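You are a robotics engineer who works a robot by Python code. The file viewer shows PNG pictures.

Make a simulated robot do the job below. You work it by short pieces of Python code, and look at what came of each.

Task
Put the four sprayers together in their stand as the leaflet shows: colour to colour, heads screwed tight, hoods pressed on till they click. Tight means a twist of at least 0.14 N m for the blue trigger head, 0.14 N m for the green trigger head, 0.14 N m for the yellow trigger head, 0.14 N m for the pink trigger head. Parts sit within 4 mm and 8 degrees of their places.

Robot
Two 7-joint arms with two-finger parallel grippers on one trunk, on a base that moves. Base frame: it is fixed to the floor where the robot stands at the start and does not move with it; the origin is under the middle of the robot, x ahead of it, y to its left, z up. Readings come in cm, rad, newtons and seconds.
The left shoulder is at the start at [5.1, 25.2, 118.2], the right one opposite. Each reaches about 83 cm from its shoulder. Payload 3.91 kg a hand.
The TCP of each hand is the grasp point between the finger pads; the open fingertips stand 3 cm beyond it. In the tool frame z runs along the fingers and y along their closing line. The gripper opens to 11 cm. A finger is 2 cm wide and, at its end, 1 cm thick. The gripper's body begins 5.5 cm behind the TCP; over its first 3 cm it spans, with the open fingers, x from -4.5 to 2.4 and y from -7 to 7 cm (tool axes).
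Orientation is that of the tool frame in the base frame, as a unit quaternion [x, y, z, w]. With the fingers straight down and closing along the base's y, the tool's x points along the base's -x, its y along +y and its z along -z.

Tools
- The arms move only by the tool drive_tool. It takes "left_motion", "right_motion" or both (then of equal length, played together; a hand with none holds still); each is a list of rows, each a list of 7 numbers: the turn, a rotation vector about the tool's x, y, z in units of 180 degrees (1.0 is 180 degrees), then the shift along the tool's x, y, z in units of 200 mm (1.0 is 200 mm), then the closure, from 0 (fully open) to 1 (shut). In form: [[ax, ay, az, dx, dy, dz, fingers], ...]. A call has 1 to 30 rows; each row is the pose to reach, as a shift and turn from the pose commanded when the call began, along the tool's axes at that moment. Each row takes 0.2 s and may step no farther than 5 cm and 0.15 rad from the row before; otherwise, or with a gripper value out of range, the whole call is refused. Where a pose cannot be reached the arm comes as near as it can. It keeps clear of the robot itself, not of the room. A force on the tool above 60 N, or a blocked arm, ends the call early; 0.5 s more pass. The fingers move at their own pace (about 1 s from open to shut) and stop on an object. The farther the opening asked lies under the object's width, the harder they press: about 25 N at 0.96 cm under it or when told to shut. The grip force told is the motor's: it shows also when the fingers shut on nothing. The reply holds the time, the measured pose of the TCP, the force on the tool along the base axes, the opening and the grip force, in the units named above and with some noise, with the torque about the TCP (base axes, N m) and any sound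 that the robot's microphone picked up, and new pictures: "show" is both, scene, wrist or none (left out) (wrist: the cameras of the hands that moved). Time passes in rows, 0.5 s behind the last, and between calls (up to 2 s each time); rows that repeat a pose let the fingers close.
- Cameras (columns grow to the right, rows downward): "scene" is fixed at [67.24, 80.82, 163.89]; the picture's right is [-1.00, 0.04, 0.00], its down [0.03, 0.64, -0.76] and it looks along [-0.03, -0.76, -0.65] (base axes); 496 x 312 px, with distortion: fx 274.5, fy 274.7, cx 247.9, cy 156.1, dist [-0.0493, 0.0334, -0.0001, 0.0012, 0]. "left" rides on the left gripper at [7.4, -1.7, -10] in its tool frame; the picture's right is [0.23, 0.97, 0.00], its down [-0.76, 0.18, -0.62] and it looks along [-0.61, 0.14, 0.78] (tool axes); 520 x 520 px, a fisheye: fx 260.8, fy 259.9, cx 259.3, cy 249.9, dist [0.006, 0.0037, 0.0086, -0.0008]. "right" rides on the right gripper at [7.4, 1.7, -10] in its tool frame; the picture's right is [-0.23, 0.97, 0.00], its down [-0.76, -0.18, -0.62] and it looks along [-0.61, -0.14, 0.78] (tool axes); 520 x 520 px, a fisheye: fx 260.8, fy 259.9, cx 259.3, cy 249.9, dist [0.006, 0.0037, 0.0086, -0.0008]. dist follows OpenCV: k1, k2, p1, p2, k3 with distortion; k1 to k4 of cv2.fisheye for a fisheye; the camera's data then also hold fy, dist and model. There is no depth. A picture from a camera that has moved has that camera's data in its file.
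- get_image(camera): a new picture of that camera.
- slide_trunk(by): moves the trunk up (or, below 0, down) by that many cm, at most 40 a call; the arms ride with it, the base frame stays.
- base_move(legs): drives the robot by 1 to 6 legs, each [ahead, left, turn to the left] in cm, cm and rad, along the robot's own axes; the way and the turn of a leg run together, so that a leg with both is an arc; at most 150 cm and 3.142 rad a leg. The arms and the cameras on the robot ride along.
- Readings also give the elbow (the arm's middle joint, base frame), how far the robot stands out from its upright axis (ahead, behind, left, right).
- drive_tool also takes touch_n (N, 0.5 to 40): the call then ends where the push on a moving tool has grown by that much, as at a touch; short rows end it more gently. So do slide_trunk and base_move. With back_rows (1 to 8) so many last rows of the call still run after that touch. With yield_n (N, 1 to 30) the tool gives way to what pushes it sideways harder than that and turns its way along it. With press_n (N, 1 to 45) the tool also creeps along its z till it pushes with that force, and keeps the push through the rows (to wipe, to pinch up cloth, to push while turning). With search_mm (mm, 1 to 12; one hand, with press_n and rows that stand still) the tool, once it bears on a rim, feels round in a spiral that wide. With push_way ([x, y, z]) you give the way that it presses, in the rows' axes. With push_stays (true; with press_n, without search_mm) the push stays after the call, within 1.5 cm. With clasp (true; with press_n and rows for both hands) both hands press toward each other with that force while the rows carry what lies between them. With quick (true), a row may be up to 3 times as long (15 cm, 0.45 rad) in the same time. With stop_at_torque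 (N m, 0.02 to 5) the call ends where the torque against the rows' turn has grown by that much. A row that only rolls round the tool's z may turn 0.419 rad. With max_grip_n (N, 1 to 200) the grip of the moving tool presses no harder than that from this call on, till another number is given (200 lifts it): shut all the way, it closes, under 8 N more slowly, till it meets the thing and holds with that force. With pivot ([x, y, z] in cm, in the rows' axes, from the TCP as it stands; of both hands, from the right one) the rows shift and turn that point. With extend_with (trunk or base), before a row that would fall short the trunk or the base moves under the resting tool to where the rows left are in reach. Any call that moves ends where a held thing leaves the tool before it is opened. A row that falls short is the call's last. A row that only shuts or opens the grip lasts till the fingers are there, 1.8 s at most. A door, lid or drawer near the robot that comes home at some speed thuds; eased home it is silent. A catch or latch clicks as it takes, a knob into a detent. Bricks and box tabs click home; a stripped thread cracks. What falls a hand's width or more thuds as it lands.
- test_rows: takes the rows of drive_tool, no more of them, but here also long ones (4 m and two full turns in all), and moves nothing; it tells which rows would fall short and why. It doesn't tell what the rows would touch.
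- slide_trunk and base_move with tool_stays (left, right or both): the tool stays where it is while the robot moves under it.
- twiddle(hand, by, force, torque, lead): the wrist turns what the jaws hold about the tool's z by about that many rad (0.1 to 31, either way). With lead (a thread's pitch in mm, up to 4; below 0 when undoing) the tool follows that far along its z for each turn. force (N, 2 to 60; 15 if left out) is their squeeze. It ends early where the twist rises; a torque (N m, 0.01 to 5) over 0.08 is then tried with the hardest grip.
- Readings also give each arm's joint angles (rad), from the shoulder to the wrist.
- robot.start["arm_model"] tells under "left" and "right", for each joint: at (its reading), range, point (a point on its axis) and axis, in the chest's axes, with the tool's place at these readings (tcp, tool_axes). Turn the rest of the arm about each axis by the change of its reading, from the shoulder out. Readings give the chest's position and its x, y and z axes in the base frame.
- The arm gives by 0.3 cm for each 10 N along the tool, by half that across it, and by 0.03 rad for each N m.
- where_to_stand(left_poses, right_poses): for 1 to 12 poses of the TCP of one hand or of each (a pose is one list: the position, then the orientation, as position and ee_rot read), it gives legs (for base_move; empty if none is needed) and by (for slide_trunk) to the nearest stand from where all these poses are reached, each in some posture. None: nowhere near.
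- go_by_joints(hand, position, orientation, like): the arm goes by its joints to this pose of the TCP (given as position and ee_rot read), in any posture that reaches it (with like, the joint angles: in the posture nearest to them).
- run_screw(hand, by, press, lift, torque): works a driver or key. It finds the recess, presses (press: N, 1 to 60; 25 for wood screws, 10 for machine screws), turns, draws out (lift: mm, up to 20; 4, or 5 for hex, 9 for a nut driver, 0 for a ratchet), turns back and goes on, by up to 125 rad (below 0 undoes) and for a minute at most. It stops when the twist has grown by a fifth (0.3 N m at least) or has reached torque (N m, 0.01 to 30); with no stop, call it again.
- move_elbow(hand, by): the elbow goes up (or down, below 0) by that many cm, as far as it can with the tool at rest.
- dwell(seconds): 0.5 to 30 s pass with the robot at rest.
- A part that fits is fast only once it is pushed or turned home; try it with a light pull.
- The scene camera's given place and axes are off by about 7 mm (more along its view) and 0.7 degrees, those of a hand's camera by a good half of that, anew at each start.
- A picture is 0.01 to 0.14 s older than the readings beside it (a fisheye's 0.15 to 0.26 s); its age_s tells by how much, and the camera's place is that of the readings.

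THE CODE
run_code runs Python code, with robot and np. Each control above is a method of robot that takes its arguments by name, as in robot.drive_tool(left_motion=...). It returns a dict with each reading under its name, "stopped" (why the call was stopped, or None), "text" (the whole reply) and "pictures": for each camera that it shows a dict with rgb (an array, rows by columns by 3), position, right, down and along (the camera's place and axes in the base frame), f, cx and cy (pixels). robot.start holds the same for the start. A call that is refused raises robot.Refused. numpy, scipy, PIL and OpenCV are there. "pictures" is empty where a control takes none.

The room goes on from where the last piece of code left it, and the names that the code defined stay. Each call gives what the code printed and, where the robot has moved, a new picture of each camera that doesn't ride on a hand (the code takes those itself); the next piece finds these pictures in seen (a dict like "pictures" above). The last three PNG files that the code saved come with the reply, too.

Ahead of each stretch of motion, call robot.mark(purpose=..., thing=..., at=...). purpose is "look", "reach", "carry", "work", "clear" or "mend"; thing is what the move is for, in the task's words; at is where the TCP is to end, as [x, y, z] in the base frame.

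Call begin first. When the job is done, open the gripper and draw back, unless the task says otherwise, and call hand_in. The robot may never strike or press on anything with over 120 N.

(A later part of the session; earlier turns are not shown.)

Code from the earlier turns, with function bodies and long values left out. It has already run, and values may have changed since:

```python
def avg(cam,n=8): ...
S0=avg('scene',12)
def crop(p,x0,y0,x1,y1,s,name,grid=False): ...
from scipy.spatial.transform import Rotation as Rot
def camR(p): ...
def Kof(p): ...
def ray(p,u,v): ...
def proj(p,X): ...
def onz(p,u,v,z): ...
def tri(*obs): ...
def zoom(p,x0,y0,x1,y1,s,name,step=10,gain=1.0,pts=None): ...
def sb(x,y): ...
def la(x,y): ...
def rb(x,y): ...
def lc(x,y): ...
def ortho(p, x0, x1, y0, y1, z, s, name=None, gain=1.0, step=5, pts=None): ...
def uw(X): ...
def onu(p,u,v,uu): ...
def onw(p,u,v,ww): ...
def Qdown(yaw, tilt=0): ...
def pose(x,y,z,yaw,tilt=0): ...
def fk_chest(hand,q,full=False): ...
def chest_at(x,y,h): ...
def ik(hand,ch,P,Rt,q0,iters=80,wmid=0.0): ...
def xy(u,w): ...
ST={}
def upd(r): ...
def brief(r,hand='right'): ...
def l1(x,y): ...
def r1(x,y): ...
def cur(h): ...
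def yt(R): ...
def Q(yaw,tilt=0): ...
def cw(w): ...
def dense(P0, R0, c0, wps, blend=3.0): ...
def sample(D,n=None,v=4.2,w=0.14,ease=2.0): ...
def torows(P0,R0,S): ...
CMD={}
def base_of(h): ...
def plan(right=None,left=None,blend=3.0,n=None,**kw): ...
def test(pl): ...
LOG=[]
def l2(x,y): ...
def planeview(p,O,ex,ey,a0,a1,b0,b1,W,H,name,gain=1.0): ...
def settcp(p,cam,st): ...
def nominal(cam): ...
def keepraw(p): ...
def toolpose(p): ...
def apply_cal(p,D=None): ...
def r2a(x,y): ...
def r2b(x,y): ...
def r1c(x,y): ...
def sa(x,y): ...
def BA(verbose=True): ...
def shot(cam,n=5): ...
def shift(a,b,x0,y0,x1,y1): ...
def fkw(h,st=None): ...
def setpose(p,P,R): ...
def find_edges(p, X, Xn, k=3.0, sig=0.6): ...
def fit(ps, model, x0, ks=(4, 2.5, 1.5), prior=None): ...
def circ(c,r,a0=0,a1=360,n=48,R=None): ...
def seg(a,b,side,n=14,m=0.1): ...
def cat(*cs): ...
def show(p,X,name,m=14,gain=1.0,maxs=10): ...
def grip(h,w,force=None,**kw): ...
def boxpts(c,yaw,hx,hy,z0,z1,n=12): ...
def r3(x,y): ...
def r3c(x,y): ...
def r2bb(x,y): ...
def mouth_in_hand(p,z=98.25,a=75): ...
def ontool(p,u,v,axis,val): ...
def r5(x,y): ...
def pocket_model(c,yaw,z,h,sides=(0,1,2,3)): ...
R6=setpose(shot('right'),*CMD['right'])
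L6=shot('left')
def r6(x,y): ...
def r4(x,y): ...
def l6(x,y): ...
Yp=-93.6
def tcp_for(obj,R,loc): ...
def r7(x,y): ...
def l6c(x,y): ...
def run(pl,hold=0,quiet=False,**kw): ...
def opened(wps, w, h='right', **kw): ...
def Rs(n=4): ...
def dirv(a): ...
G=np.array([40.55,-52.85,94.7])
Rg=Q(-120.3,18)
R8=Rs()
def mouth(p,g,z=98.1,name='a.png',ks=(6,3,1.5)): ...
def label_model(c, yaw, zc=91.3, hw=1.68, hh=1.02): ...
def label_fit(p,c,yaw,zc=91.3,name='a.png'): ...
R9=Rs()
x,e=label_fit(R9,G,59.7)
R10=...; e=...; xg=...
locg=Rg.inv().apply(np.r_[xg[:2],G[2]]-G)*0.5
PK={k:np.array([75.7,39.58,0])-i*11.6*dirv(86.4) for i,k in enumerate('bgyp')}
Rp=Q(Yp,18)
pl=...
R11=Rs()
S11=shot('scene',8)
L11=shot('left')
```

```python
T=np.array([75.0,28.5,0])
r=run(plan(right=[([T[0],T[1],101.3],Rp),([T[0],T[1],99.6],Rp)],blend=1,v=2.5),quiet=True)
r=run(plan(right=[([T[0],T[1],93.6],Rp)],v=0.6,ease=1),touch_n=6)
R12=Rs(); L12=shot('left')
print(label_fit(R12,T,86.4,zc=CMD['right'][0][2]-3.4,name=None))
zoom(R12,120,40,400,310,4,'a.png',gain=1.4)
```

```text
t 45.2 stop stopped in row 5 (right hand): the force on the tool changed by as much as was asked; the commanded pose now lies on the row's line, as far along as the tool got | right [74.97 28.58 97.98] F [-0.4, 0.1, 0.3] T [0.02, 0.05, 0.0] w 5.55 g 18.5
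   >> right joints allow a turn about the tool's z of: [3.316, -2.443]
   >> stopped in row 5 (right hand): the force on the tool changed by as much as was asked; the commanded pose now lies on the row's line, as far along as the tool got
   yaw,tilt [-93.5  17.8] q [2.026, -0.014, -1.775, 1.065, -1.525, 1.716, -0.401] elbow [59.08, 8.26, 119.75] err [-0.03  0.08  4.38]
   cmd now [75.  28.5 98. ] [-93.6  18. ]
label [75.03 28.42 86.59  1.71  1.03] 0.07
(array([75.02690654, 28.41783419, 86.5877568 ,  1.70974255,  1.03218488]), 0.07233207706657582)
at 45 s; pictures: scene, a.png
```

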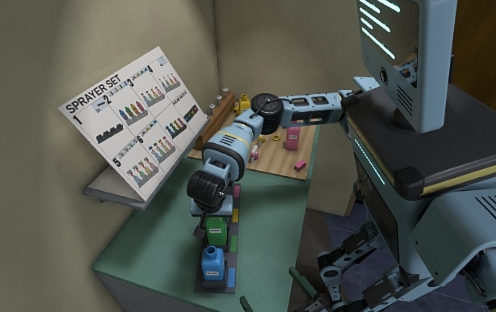

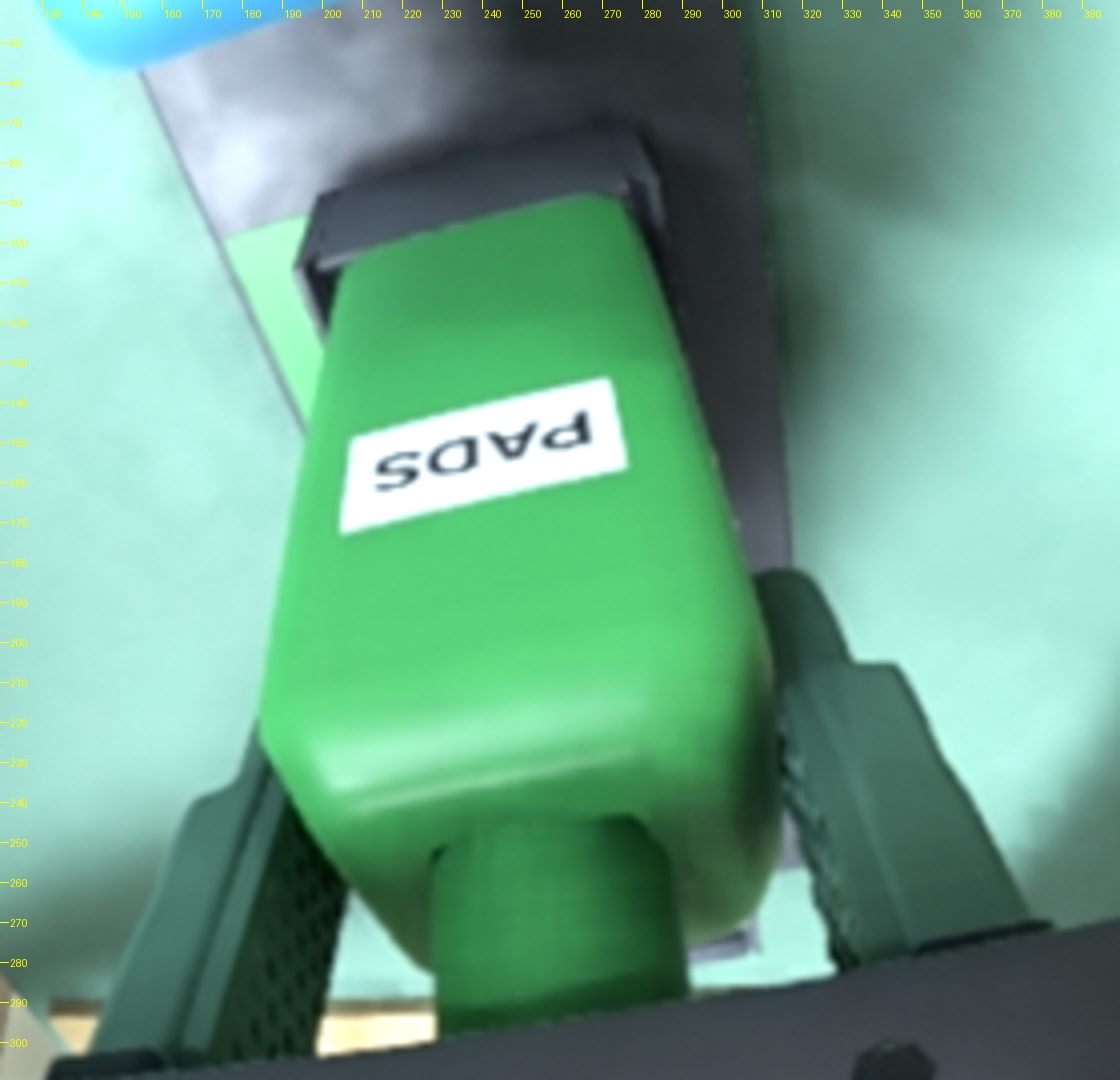

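```python
ortho(R12,69,81,26,36,86.5,80,'a.png',gain=1.6,step=1)
def r12(x,y): return (R12,120+x/4-.5,40+y/4-.5)
print('bottom edge',onz(*r12(470,222),86.5),'in R10',onz(R10,*r12(470,222)[1:],83.2), (onz(R10,*r12(470,222)[1:],83.2)-G)@dirv(59.7))
print('rim corner',tri(r12(296,264),(R11,*proj(R11,[72.08,32.05,87.2])[0])),'tag',tri(r12(225,240),(R11,*proj(R11,[70.8,32.05,87.2])[0])))
zoom(L12,230,0,330,80,10,'b.png',gain=2)
```

```text
bottom edge [75.08601915 30.99363636 86.5       ] in R10 [ 41.74854365 -50.65958607  83.2       ] 2.4958920183822104
rim corner (array([72.43, 32.15, 88.74]), [0.01, 0.01]) tag (array([70.26, 31.91, 85.14]), [0.04, 0.04])
at 45 s; pictures: a.png, b.png
```

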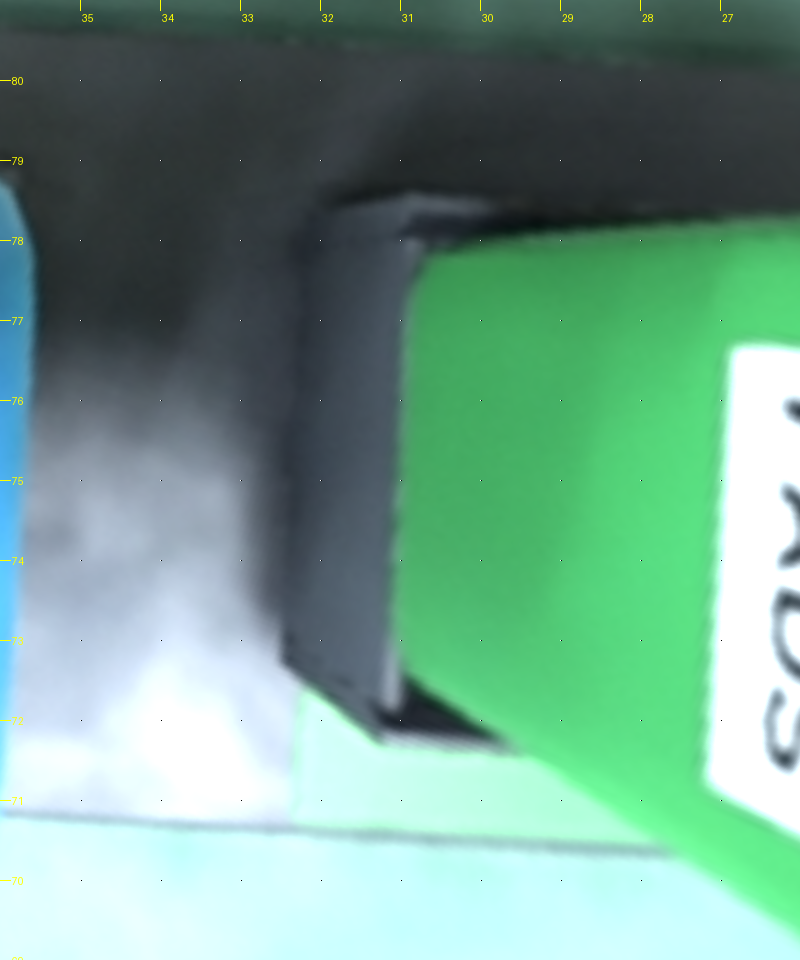

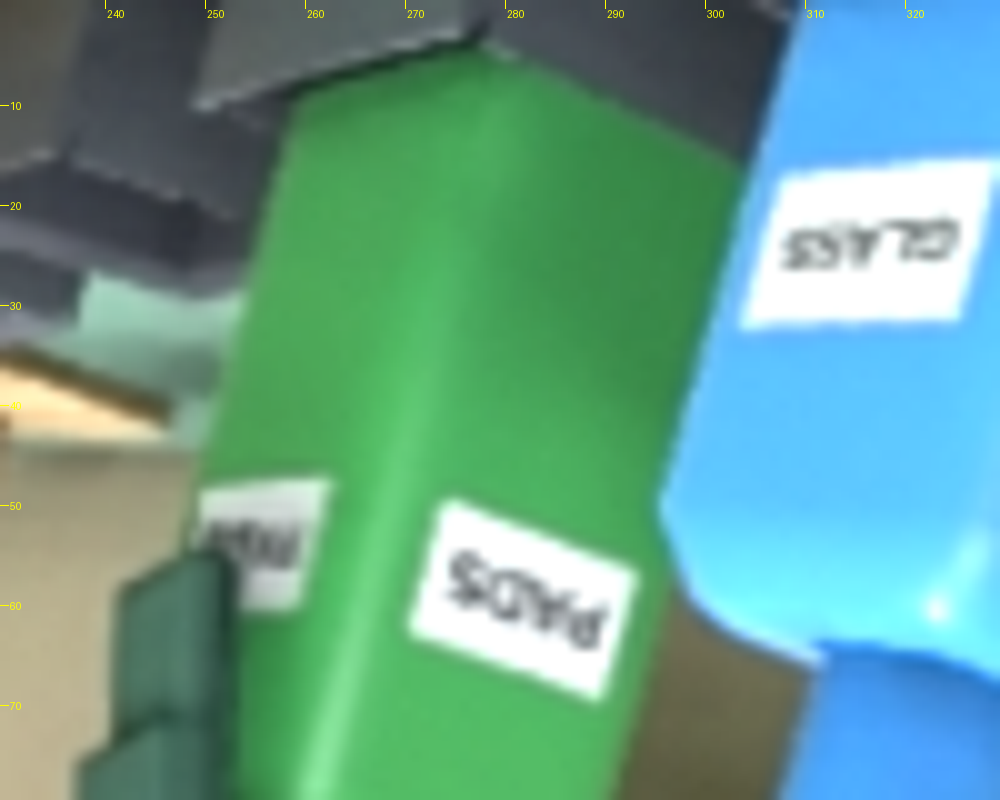

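```python
S12=shot('scene',8)
print('scene',shift(S11,S12,188,262,240,298),shift(S11,S12,226,262,242,296),'left',shift(L11,L12,185,0,235,36),shift(L11,L12,310,0,375,80))
def l12(x,y): return (L12,230+x/10-.5,y/10-.5)
# held bottle's label as the left camera saw it, at the hover and now
for L,c,zc in((L11,[74.73,23.72],98.6),(L12,[75.03,28.42],94.6)):
    X=label_model(c,86.4,zc)[0]; print(proj(L,X).mean(0))
show(L11,label_model([74.73,23.72],86.4,98.6)[0],'a.png',m=30); show(L12,label_model([75.03,28.42],86.4,94.6)[0],'b.png',m=30)
print(R11['age_s'],R12['age_s'],L11['age_s'])
```

```text
scene [-0.26  0.01] [-0.01  0.03] left [0.6  0.03] [-0.08  0.1 ]
[258.6728368   83.30847802]
[283.55301366  59.90539763]
0.223 0.234 0.206
at 45 s; pictures: a.png, b.png
```

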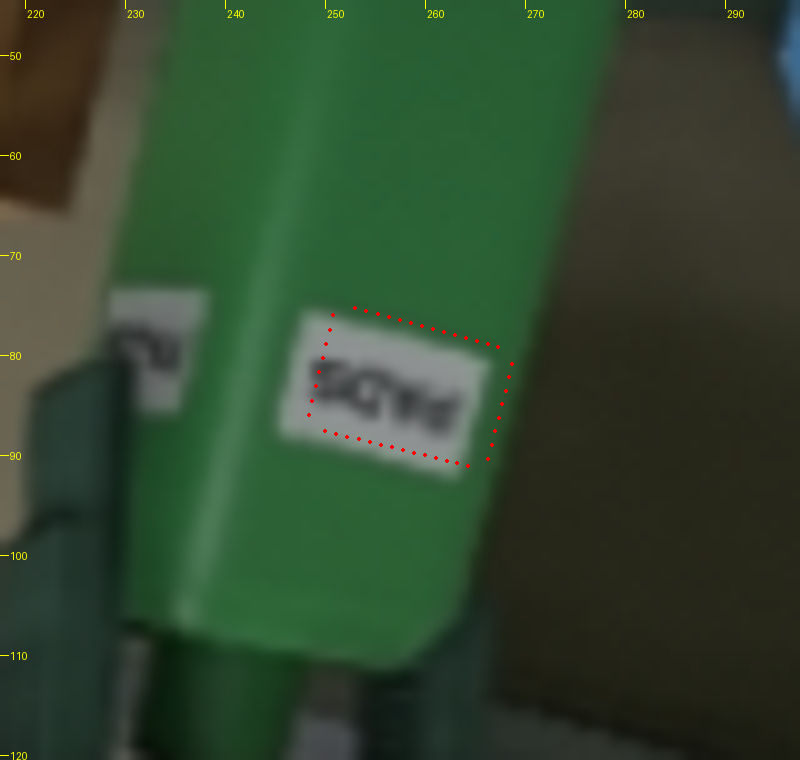

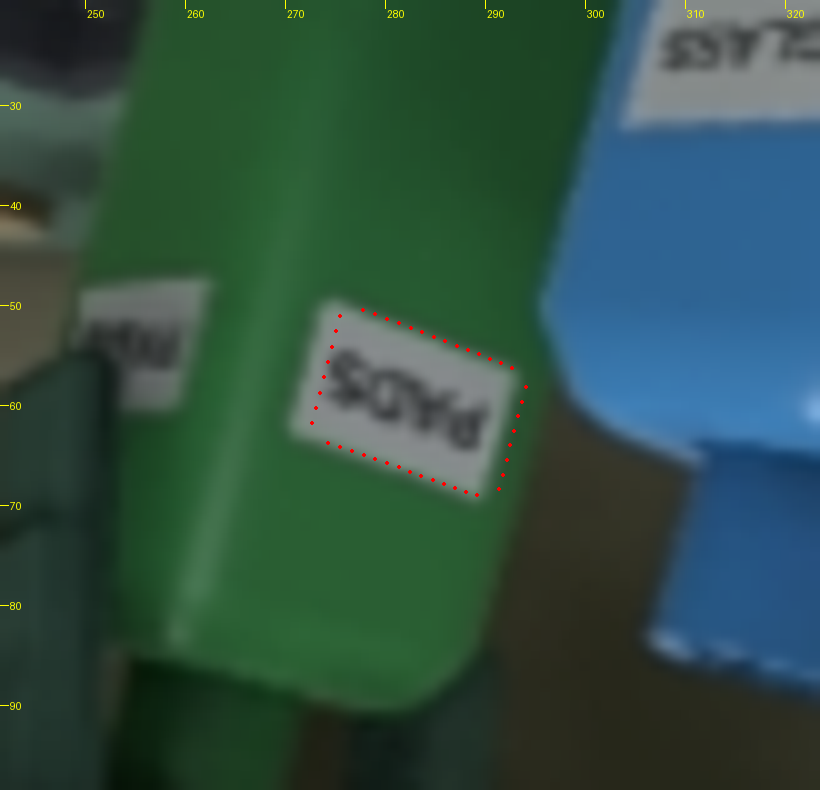

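```python
T=np.array([74.94,27.98,0])
robot.mark(purpose='mend',thing='green bottle',at=[T[0],T[1],94.4])
r=run(plan(right=[([74.98,28.3,98.15],Rp),([T[0],T[1],98.1],Rp),([T[0],T[1],93.6],Rp)],v=0.5,ease=1,blend=0.1),touch_n=6)
R13=Rs()
zoom(R13,120,40,400,310,4,'a.png',gain=1.4)
```

```text
t 48.1 stop stopped in row 12 (right hand): the force on the tool changed by as much as was asked; the commanded pose now lies on the row's line, as far along as the tool got | right [74.79 28.01 94.24] F [0.9, 0.7, 0.6] T [-0.04, 0.1, 0.02] w 5.55 g 18.9
   >> right joints allow a turn about the tool's z of: [3.316, -2.618]
   >> stopped in row 12 (right hand): the force on the tool changed by as much as was asked; the commanded pose now lies on the row's line, as far along as the tool got
   yaw,tilt [-93.6  17.9] q [1.967, -0.003, -1.805, 1.072, -1.562, 1.662, -0.389] elbow [59.08, 8.13, 117.85] err [-0.15  0.03  0.64]
   cmd now [74.94 27.98 94.21] [-93.6  18. ]
at 48 s; pictures: scene, a.png
```

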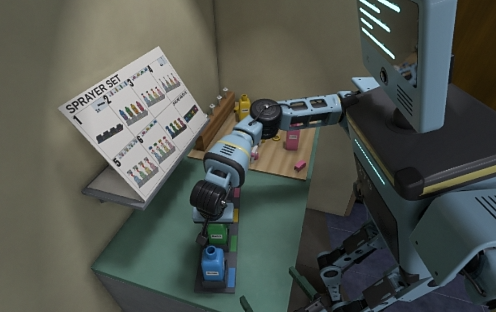

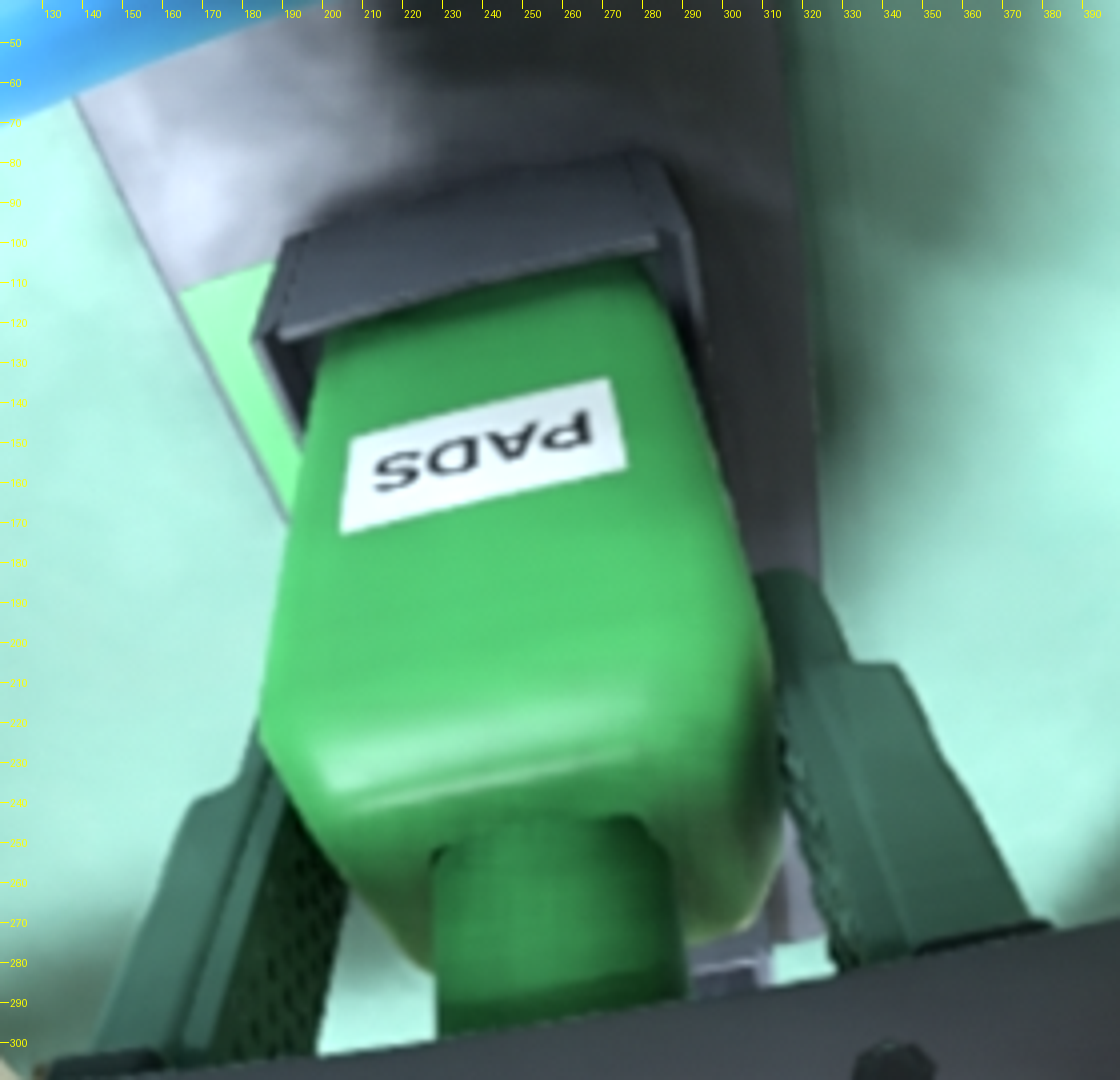

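```python
P0=CMD['right'][0]
G=np.array([63.77,-45.5,94.8]); Rg=Q(-85,8); zt=Rg.apply([0,0,1])
pl=opened([(P0+[0,1,9],Rp),([70,-5,106],Q(-90,12),cw(9)),([64.5,-35,106],Rg),(G-9*zt,Rg)],8,blend=4); test(pl)
test(plan(right=[([64,-35,106],Rg),(G,Rg)]))
robot.mark(purpose='reach',thing='yellow bottle',at=list(G))
r=run(pl,hold=2)
R14=Rs(); x=mouth(R14,G,name=None); xl,e=label_fit(R14,G,95)
zoom(R14,0,0,520,340,2.5,'b.png',step=20)
```

```text
23 rows: every row is in reach
22 rows: every row is in reach
t 53.7 stop None | right [ 63.66 -44.34 103.78] F [-0.3, 0.0, -0.8] T [-0.04, 0.0, 0.02] w 8.94 g 0.1
   >> right joints allow a turn about the tool's z of: [4.887, -0.873]
   yaw,tilt [-85.1   8. ] q [2.108, 1.415, -1.627, 1.023, -1.731, 1.618, -2.007] elbow [35.8, -28.57, 119.58] err [-0.   -0.09  0.07]
mouth [ 64.   -45.53] 0.21
label [ 64.02 -45.5   95.02   1.72   1.13] 0.09
at 54 s; pictures: scene, a.png, b.png
```

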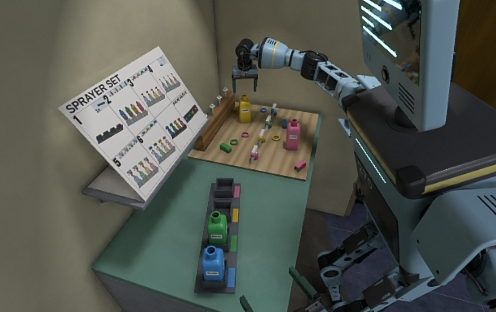

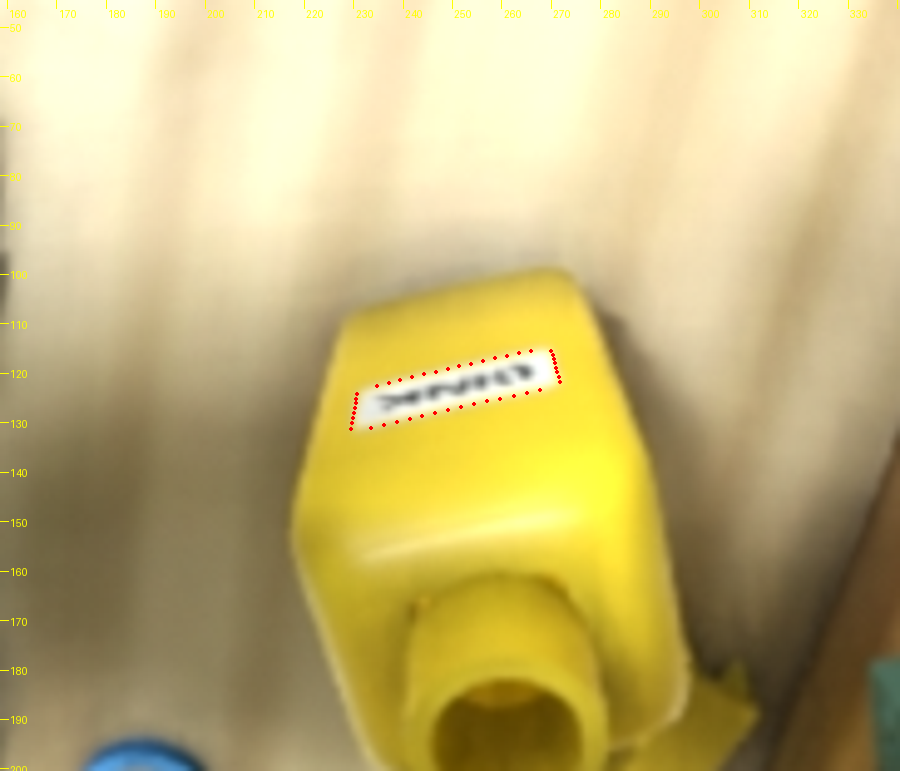

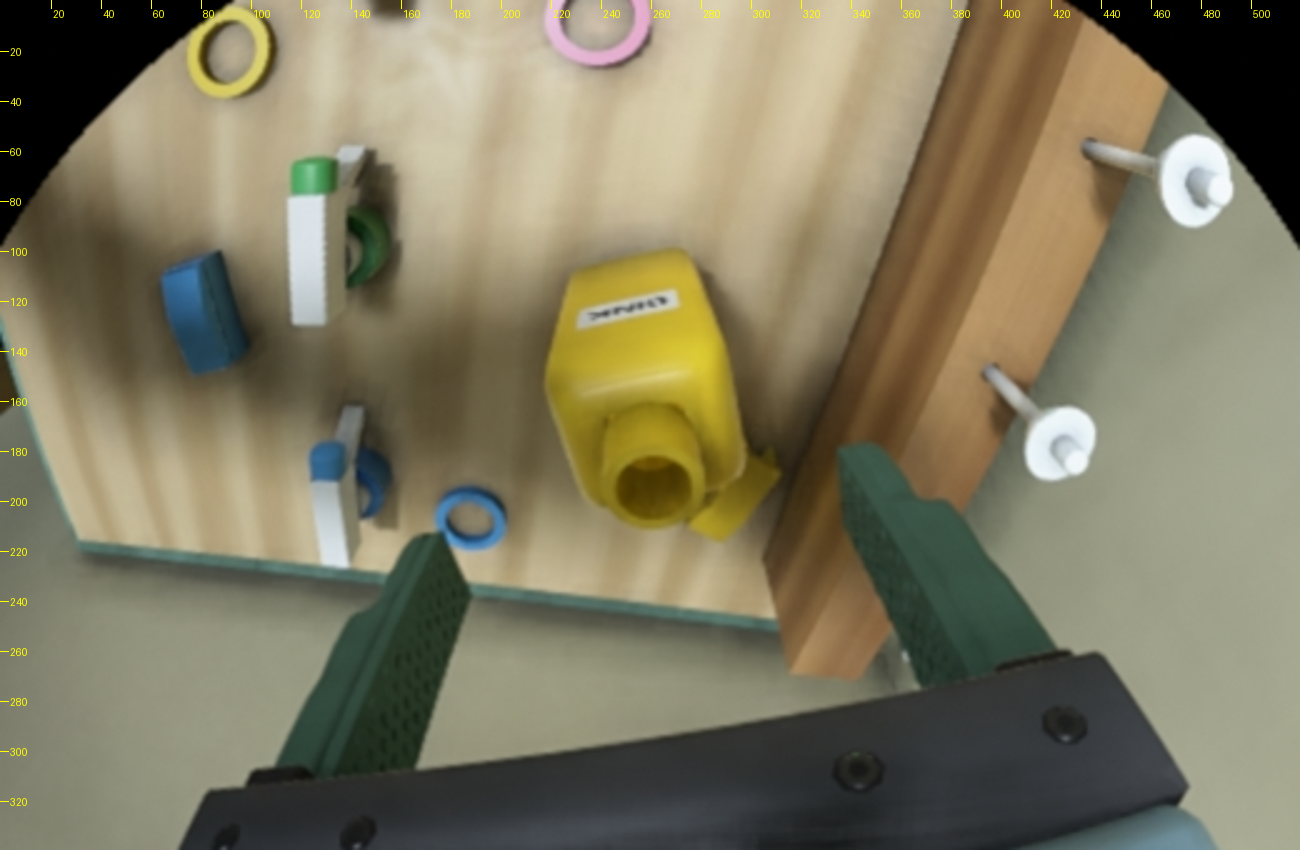

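```python
G=np.array([64.0,-45.5,94.8])
r=run(plan(right=[(G,Rg,cw(7.8))],v=1.8))
R15=Rs(); x,e=label_fit(R15,G,95)
if e<0.3 and np.linalg.norm(x[:2]-G[:2])<0.6:
    r=grip('right',None,force=20); R16=Rs(); xg,e=label_fit(R16,G,95)
    locy=Rg.inv().apply(np.r_[xg[:2],G[2]]-G); print(locy)
Rp=Q(Yp,8)
pl=plan(right=[(G+[0,0.3,10.5],Rg),([68,-25,106],Q(-88,8)),([72.5,0,104],Rp),([73.9,11.7,101.5],Rp)],blend=4); test(pl);
```

```text
t 55.9 stop None | right [ 64.06 -45.37  94.75] F [-0.1, 0.2, -0.2] T [-0.02, -0.04, -0.02] w 7.83 g 0.0
   >> right joints allow a turn about the tool's z of: [4.887, -0.873]
   yaw,tilt [-85.2   8. ] q [1.887, 1.381, -1.677, 0.941, -1.607, 1.368, -2.026] elbow [36.99, -28.23, 117.44] err [ 0.06  0.13 -0.05]
label [ 63.89 -45.66  94.85   1.7    1.04] 0.1
t 57.1 stop None | right [ 64.04 -45.37  94.77] F [0.6, -1.1, 1.0] T [-0.01, 0.0, -0.02] w 5.55 g 19.0
   >> right joints allow a turn about the tool's z of: [4.887, -0.873]
label [ 64.03 -45.66  95.51   1.71   1.04] 0.07
[-0.15791193  0.01574363  0.02219307]
19 rows: every row is in reach
at 57 s; pictures: scene, a.png
```

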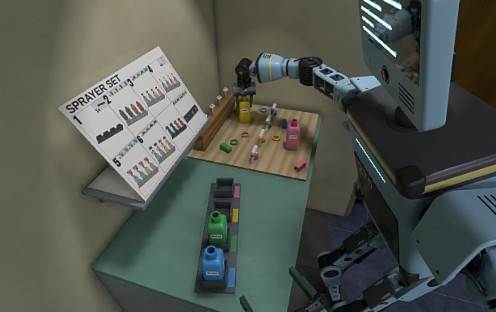

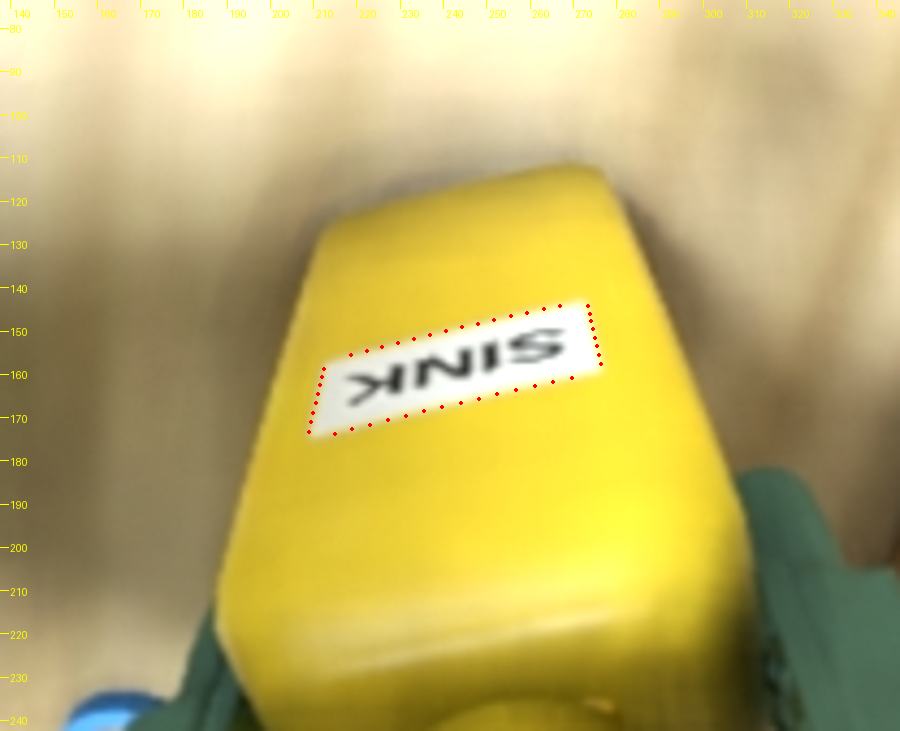

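```python
PK={k:np.array([74.95,27.88,0])-(i-1)*11.6*dirv(86.4) for i,k in enumerate('bgyp')}
T=tcp_for(PK['y'],Rp,locy)
pl=plan(right=[(G+[0,0.3,10.5],Rg),([67,-25,106],Q(-88,8)),([71,0,104.5],Rp),([T[0],T[1],103],Rp),([T[0],T[1],99.8],Rp)],blend=3,ease=3)
robot.mark(purpose='carry',thing='yellow bottle',at=[T[0],T[1],94.3])
r=run(pl,hold=2)
R17=Rs()
ortho(R17,68,80,14,24,86.5,80,'a.png',gain=1.6,step=1,pts=pocket_model(PK['y'],-3.6,86.5,3.35)[0])
print(label_fit(R17,T,86.4,zc=CMD['right'][0][2]-3.5,name=None),PK['y'])
```

```text
t 61.8 stop None | right [74.18 16.49 99.83] F [0.8, -1.1, 0.2] T [-0.02, 0.0, -0.02] w 5.55 g 18.6
   >> right joints allow a turn about the tool's z of: [3.316, -2.443]
   yaw,tilt [-93.6   8. ] q [1.981, 0.454, -1.614, 1.506, -1.595, 1.67, -0.407] elbow [57.97, -6.91, 119.39] err [-0.04  0.03  0.03]
label [74.23 16.31 87.03  1.71  1.04] 0.07
(array([74.22571689, 16.30626672, 87.03061297,  1.71073496,  1.04400326]), 0.06782851391076578) [74.22162997 16.30288995  0.        ]
at 62 s; pictures: scene, a.png
```

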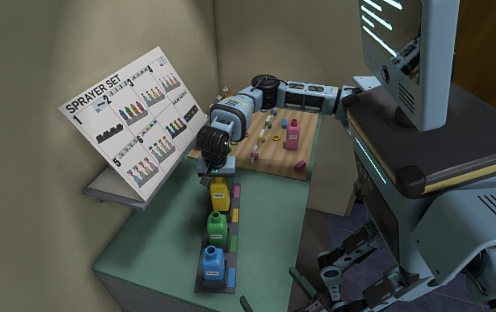

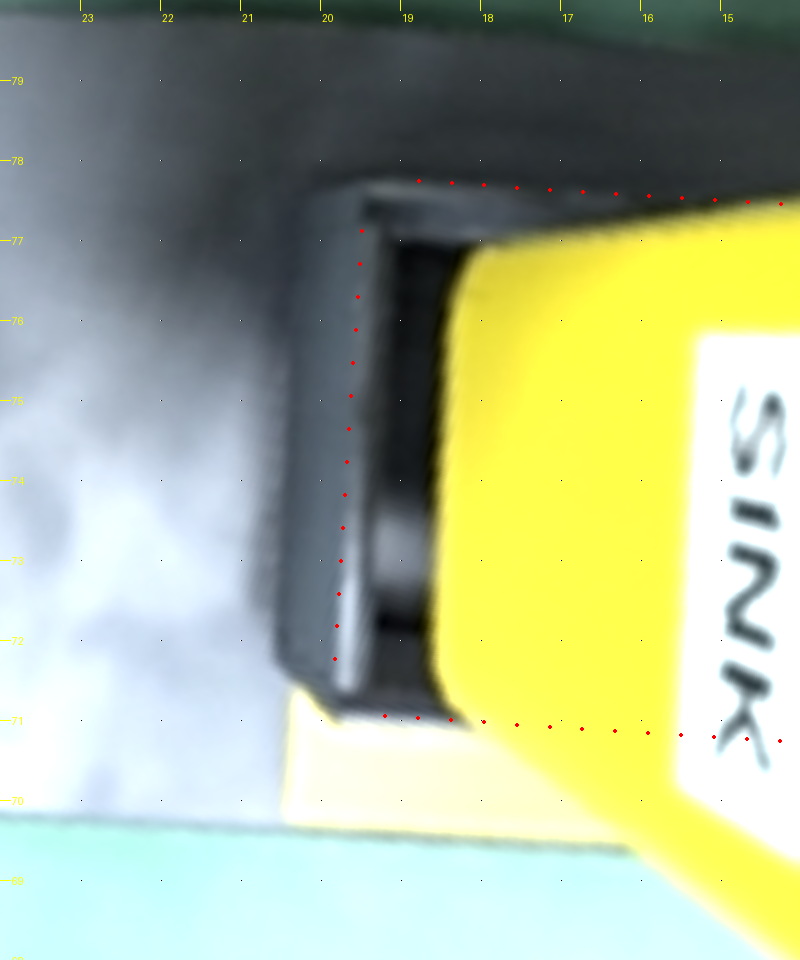

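```python
r=run(plan(right=[([T[0],T[1],93.7],Rp)],v=0.6,ease=1),touch_n=6)
P0=CMD['right'][0]
G=np.array([42.71,-21.66,94.8]); Rg=Q(-94,0); zt=Rg.apply([0,0,1])
pl=opened([(P0+[0,0.5,9],Rp),([60,-10,105],Q(-94,3),cw(9)),([46,-22,105],Rg),(G-8.5*zt,Rg)],8,blend=4); test(pl)
test(plan(right=[(P0+[0,0.5,9],Rp),([60,-10,105],Q(-94,3)),(G-8.5*zt,Rg),(G,Rg),(G+[0,0,11],Rg)]));
```

```text
t 64.9 stop stopped in row 12 (right hand): the force on the tool changed by as much as was asked; the commanded pose now lies on the row's line, as far along as the tool got | right [74.13 16.61 94.47] F [0.0, 1.3, 0.2] T [-0.02, -0.02, 0.01] w 5.55 g 19.2
   >> right joints allow a turn about the tool's z of: [3.316, -2.443]
   >> stopped in row 12 (right hand): the force on the tool changed by as much as was asked; the commanded pose now lies on the row's line, as far along as the tool got
   yaw,tilt [-93.6   8. ] q [1.908, 0.443, -1.674, 1.492, -1.651, 1.576, -0.401] elbow [57.72, -6.73, 117.02] err [-0.09  0.15  0.77]
   cmd now [74.22 16.46 94.35] [-93.6   8. ]
18 rows: every row is in reach
20 rows: every row is in reach
at 65 s; pictures: scene
```

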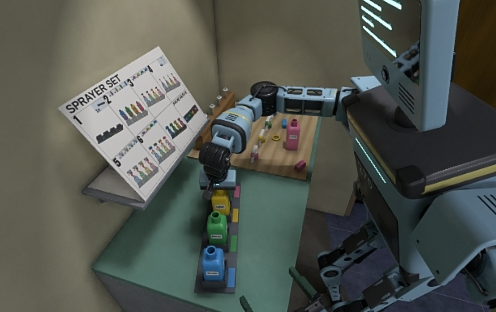

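```python
robot.mark(purpose='reach',thing='pink bottle',at=list(G))
r=run(pl,hold=2)
R18=Rs(); x=mouth(R18,G,name=None); xl,e=label_fit(R18,G,86,name=None)
zoom(R18,0,0,520,340,2.5,'b.png',step=20)
if e<0.3 and np.linalg.norm(x-xl[:2])<0.3:
    G=np.r_[(x+xl[:2])/2,94.8]; yb=xl[2]; Rg=Q(yb-180)
    r=run(plan(right=[(G,Rg,cw(7.8))],v=1.8))
    R19=Rs(); x,e=label_fit(R19,G,yb)
    if e<0.3 and np.linalg.norm(x[:2]-G[:2])<0.6:
        r=grip('right',None,force=20); R20=Rs(); xg,e=label_fit(R20,G,yb)
        locp=Rg.inv().apply(np.r_[xg[:2],G[2]]-G); print(locp)
```

```text
t 69.5 stop None | right [ 42.81 -21.56 103.35] F [0.0, 0.0, 0.9] T [0.02, 0.02, -0.01] w 8.96 g 0.0
   >> right joints allow a turn about the tool's z of: [4.189, -1.745]
   yaw,tilt [-93.8   0.1] q [2.044, 2.121, -1.48, 2.356, -1.485, 1.726, -1.21] elbow [12.61, -27.29, 117.26] err [0.1  0.1  0.05]
mouth [ 42.71 -21.71] 0.2
label [ 42.74 -21.69  83.36   1.7    1.15] 0.12
t 71.7 stop None | right [ 42.66 -21.5   94.81] F [-0.1, -0.8, -0.8] T [0.0, -0.01, 0.01] w 7.81 g 0.1
   >> right joints allow a turn about the tool's z of: [4.189, -1.745]
   yaw,tilt [-96.5  -0.2] q [1.99, 2.135, -1.765, 2.354, -1.698, 1.47, -1.176] elbow [12.37, -26.93, 117.41] err [-0.06  0.2   0.01]
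label [ 42.9  -21.76  84.03   1.71   1.02] 0.13
t 72.8 stop None | right [ 42.66 -21.5   94.81] F [1.0, -0.5, -0.2] T [0.0, 0.0, -0.02] w 5.54 g 18.7
   >> right joints allow a turn about the tool's z of: [4.189, -1.745]
label [ 42.79 -21.69  83.2    1.69   1.02] 0.11
[0.01313669 0.06501634 0.        ]
at 73 s; pictures: scene, b.png, a.png
```

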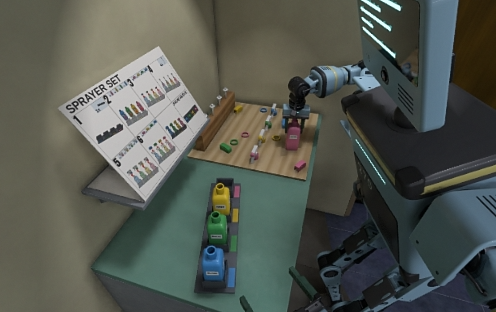

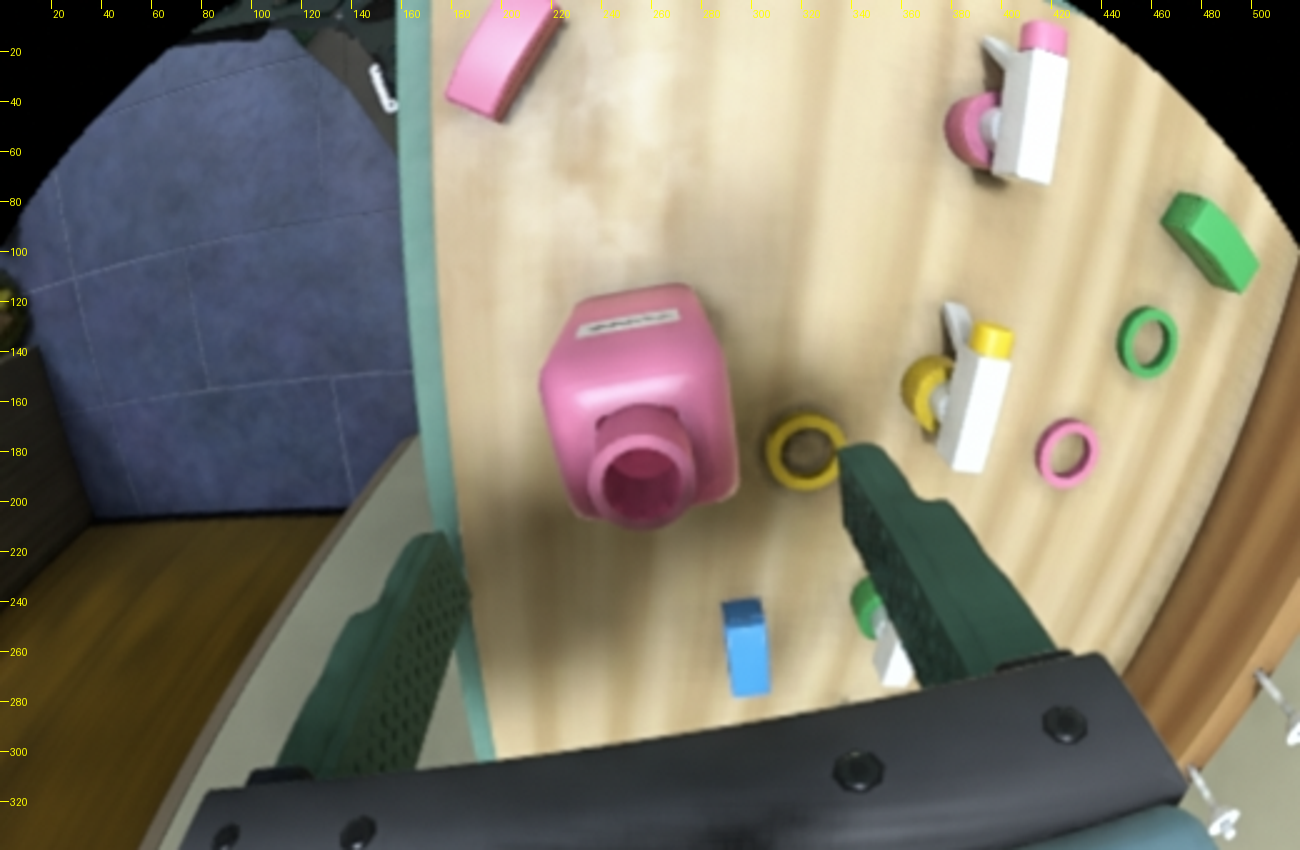

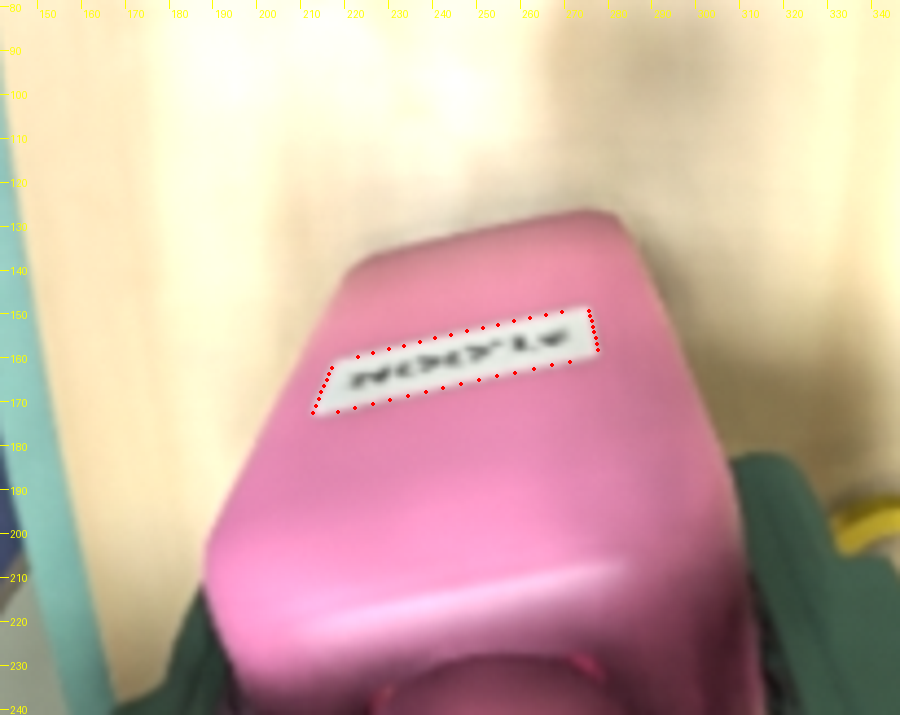

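```python
Rp=Q(Yp,0); locp[1]*=0.5
T=tcp_for(PK['p'],Rp,locp)
pl=plan(right=[(G+[0,0,9.5],Rg),([58,-8,104.5],Q(-95)),([68,3,102.5],Rp),([T[0],T[1],101.5],Rp),([T[0],T[1],99.8],Rp)],blend=2.5,ease=3); test(pl)
robot.mark(purpose='carry',thing='pink bottle',at=[T[0],T[1],94.3])
r=run(pl,hold=2)
R21=Rs(); L21=shot('left')
ortho(R21,67,79,2,12,86.5,80,'a.png',gain=1.6,step=1,pts=pocket_model(PK['p'],-3.6,86.5,3.35)[0])
print(label_fit(R21,T,86.4,zc=CMD['right'][0][2]-3.5,name=None),PK['p'])
zoom(L21,150,0,400,200,5,'b.png',gain=1.5,step=20)
```

```text
16 rows: every row is in reach
t 76.5 stop None | right [73.41  4.75 99.65] F [0.5, -0.6, 0.5] T [0.0, -0.01, 0.0] w 5.53 g 19.2
   >> right joints allow a turn about the tool's z of: [3.491, -2.269]
   yaw,tilt [-93.7   0.2] q [1.915, 0.815, -1.529, 1.672, -1.59, 1.595, -0.599] elbow [52.29, -17.28, 117.96] err [-0.05  0.04 -0.15]
label [73.52  4.72 86.14  1.69  1.02] 0.14
(array([73.52197009,  4.72377734, 86.1360276 ,  1.6932467 ,  1.01804547]), 0.13918226166047354) [73.49325995  4.7257799   0.        ]
at 77 s; pictures: scene, a.png, b.png
```

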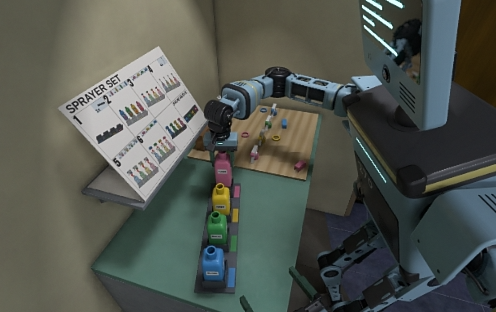

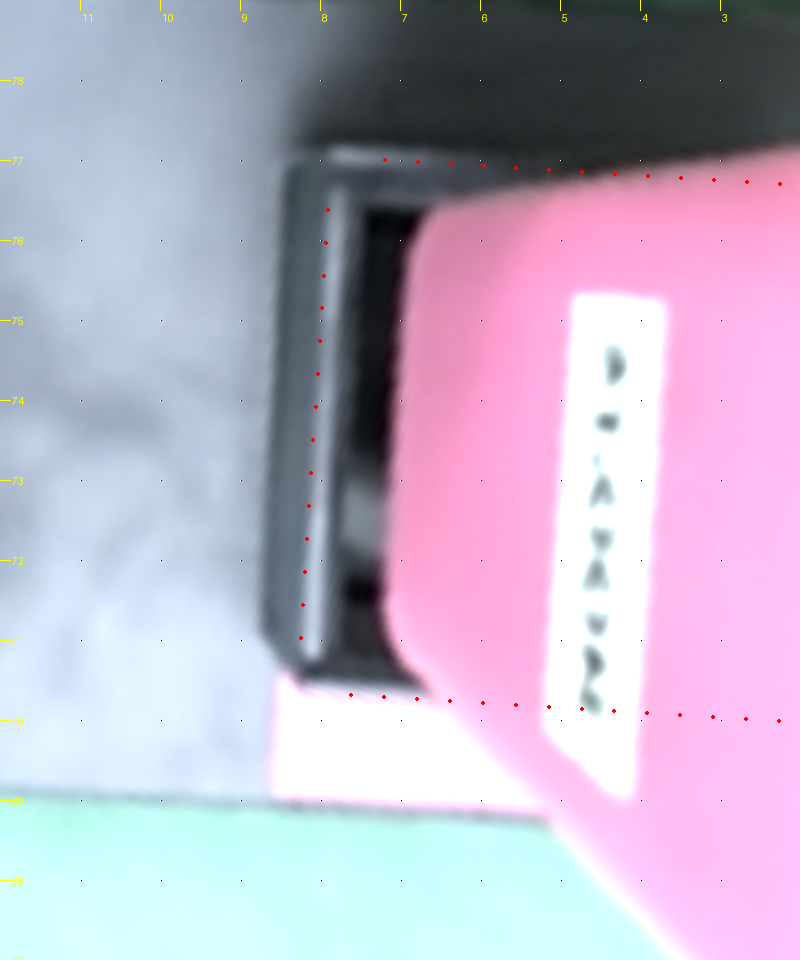

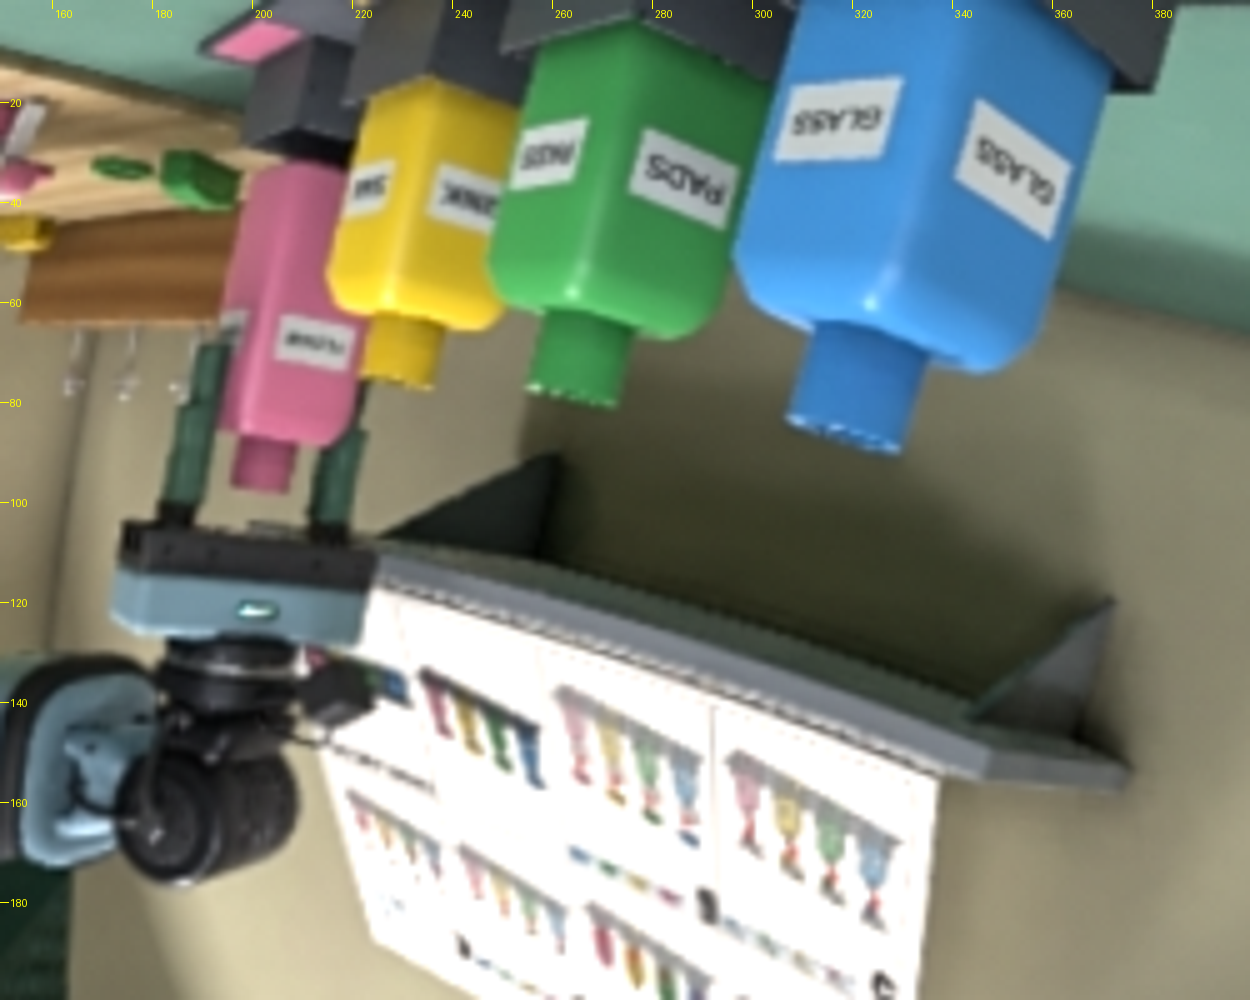

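```python
T=T+[0.11,0,0]
r=run(plan(right=[([T[0],T[1],99.2],Rp),([T[0],T[1],93.7],Rp)],v=0.6,ease=1,blend=0.3),touch_n=6)
P0=CMD['right'][0]
print(xy(18,31.5))
pl=opened([(P0+[0,0,8.5],Rp),([64,-8,104],Q(-97)),([48,-38,100],Q(-106),cw(6)),([45.3,-50,96],Q(-109),cw(5.6))],7.6,blend=3); test(pl);
```

```text
t 79.7 stop stopped in row 12 (right hand): the force on the tool changed by as much as was asked; the commanded pose now lies on the row's line, as far along as the tool got | right [73.58  4.87 94.3 ] F [-1.9, 0.3, -0.1] T [-0.01, 0.09, -0.01] w 5.53 g 19.1
   >> right joints allow a turn about the tool's z of: [3.665, -2.269]
   >> stopped in row 12 (right hand): the force on the tool changed by as much as was asked; the commanded pose now lies on the row's line, as far along as the tool got
   yaw,tilt [-93.5   0.2] q [1.852, 0.803, -1.59, 1.646, -1.637, 1.496, -0.613] elbow [52.54, -17.32, 115.87] err [0.01 0.16 0.6 ]
   cmd now [73.57  4.71 94.35] [-93.6   0. ]
[27.27473123 23.92360835]
20 rows: every row is in reach
at 80 s; pictures: scene
```

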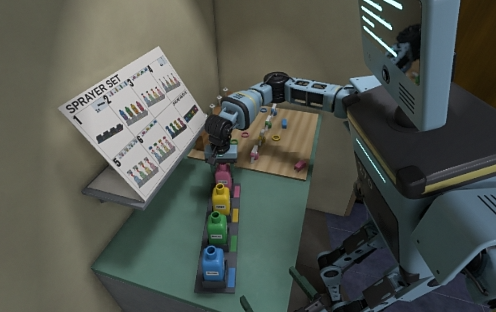

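```python
robot.mark(purpose='reach',thing='blue ring',at=[52.75,-55.35,86.3])
r=run(pl,quiet=True); brief(r)
def step(legs,stay='left'):
    b0=np.array(ST['robot x, y, heading']); kw={'tool_stays':stay} if stay else {}
    r=upd(robot.base_move(legs=legs,**kw)); LOG.append(r); b1=np.array(ST['robot x, y, heading']); Rz=Rot.from_euler('z',b1[2]-b0[2])
    for h in list(CMD):
        if stay in(h,'both'): CMD.pop(h); continue
        P,R=CMD[h]; CMD[h]=(np.r_[b1[:2],0]+Rz.apply(P-np.r_[b0[:2],0]),Rz*R)
    brief(r); print('base',b1,uw(np.r_[b1[:2],0]),'left',r['left_position'],r['left_joint angles'],'cmd',{h:CMD[h][0].round(2) for h in CMD})
    return r
r=step([[7.15,-4.6,0]])
R22=Rs(); print(R22['given'][0]-R22['raw'][0],fkw('right')-CMD['right'][0])
zoom(R22,0,0,520,340,2.5,'b.png',step=20)
```

```text
t 84.7 stop None | right [ 45.16 -49.76  96.12] F [0.7, 0.0, 0.1] T [0.0, 0.0, 0.02] w 5.64 g 0.0
   >> right joints allow a turn about the tool's z of: [4.712, -1.047]
t 88.4 stop stopped in leg 1: the robot was blocked (the scanner: something stands in the base's way); the commanded pose is now the measured one | right [ 49.42 -52.2   96.04] F [0.6, -0.3, 0.3] T [0.0, -0.01, -0.03] w 5.64 g 0.1
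   >> stops so far: 1
   >> stopped in leg 1: the robot was blocked (the scanner: something stands in the base's way); the commanded pose is now the measured one
base [23.8   25.87   0.053] [14.1 32.2  0. ] left [61.06, 55.85, 107.05] [-0.281, 1.292, 0.466, 2.22, 2.726, -0.632, -1.499] cmd {'right': array([ 48.98, -52.31,  96.  ])}
[0.28493622 0.17181245 0.11      ] [0.26305975 0.07161356 0.03606374]
at 88 s; pictures: scene, b.png
```

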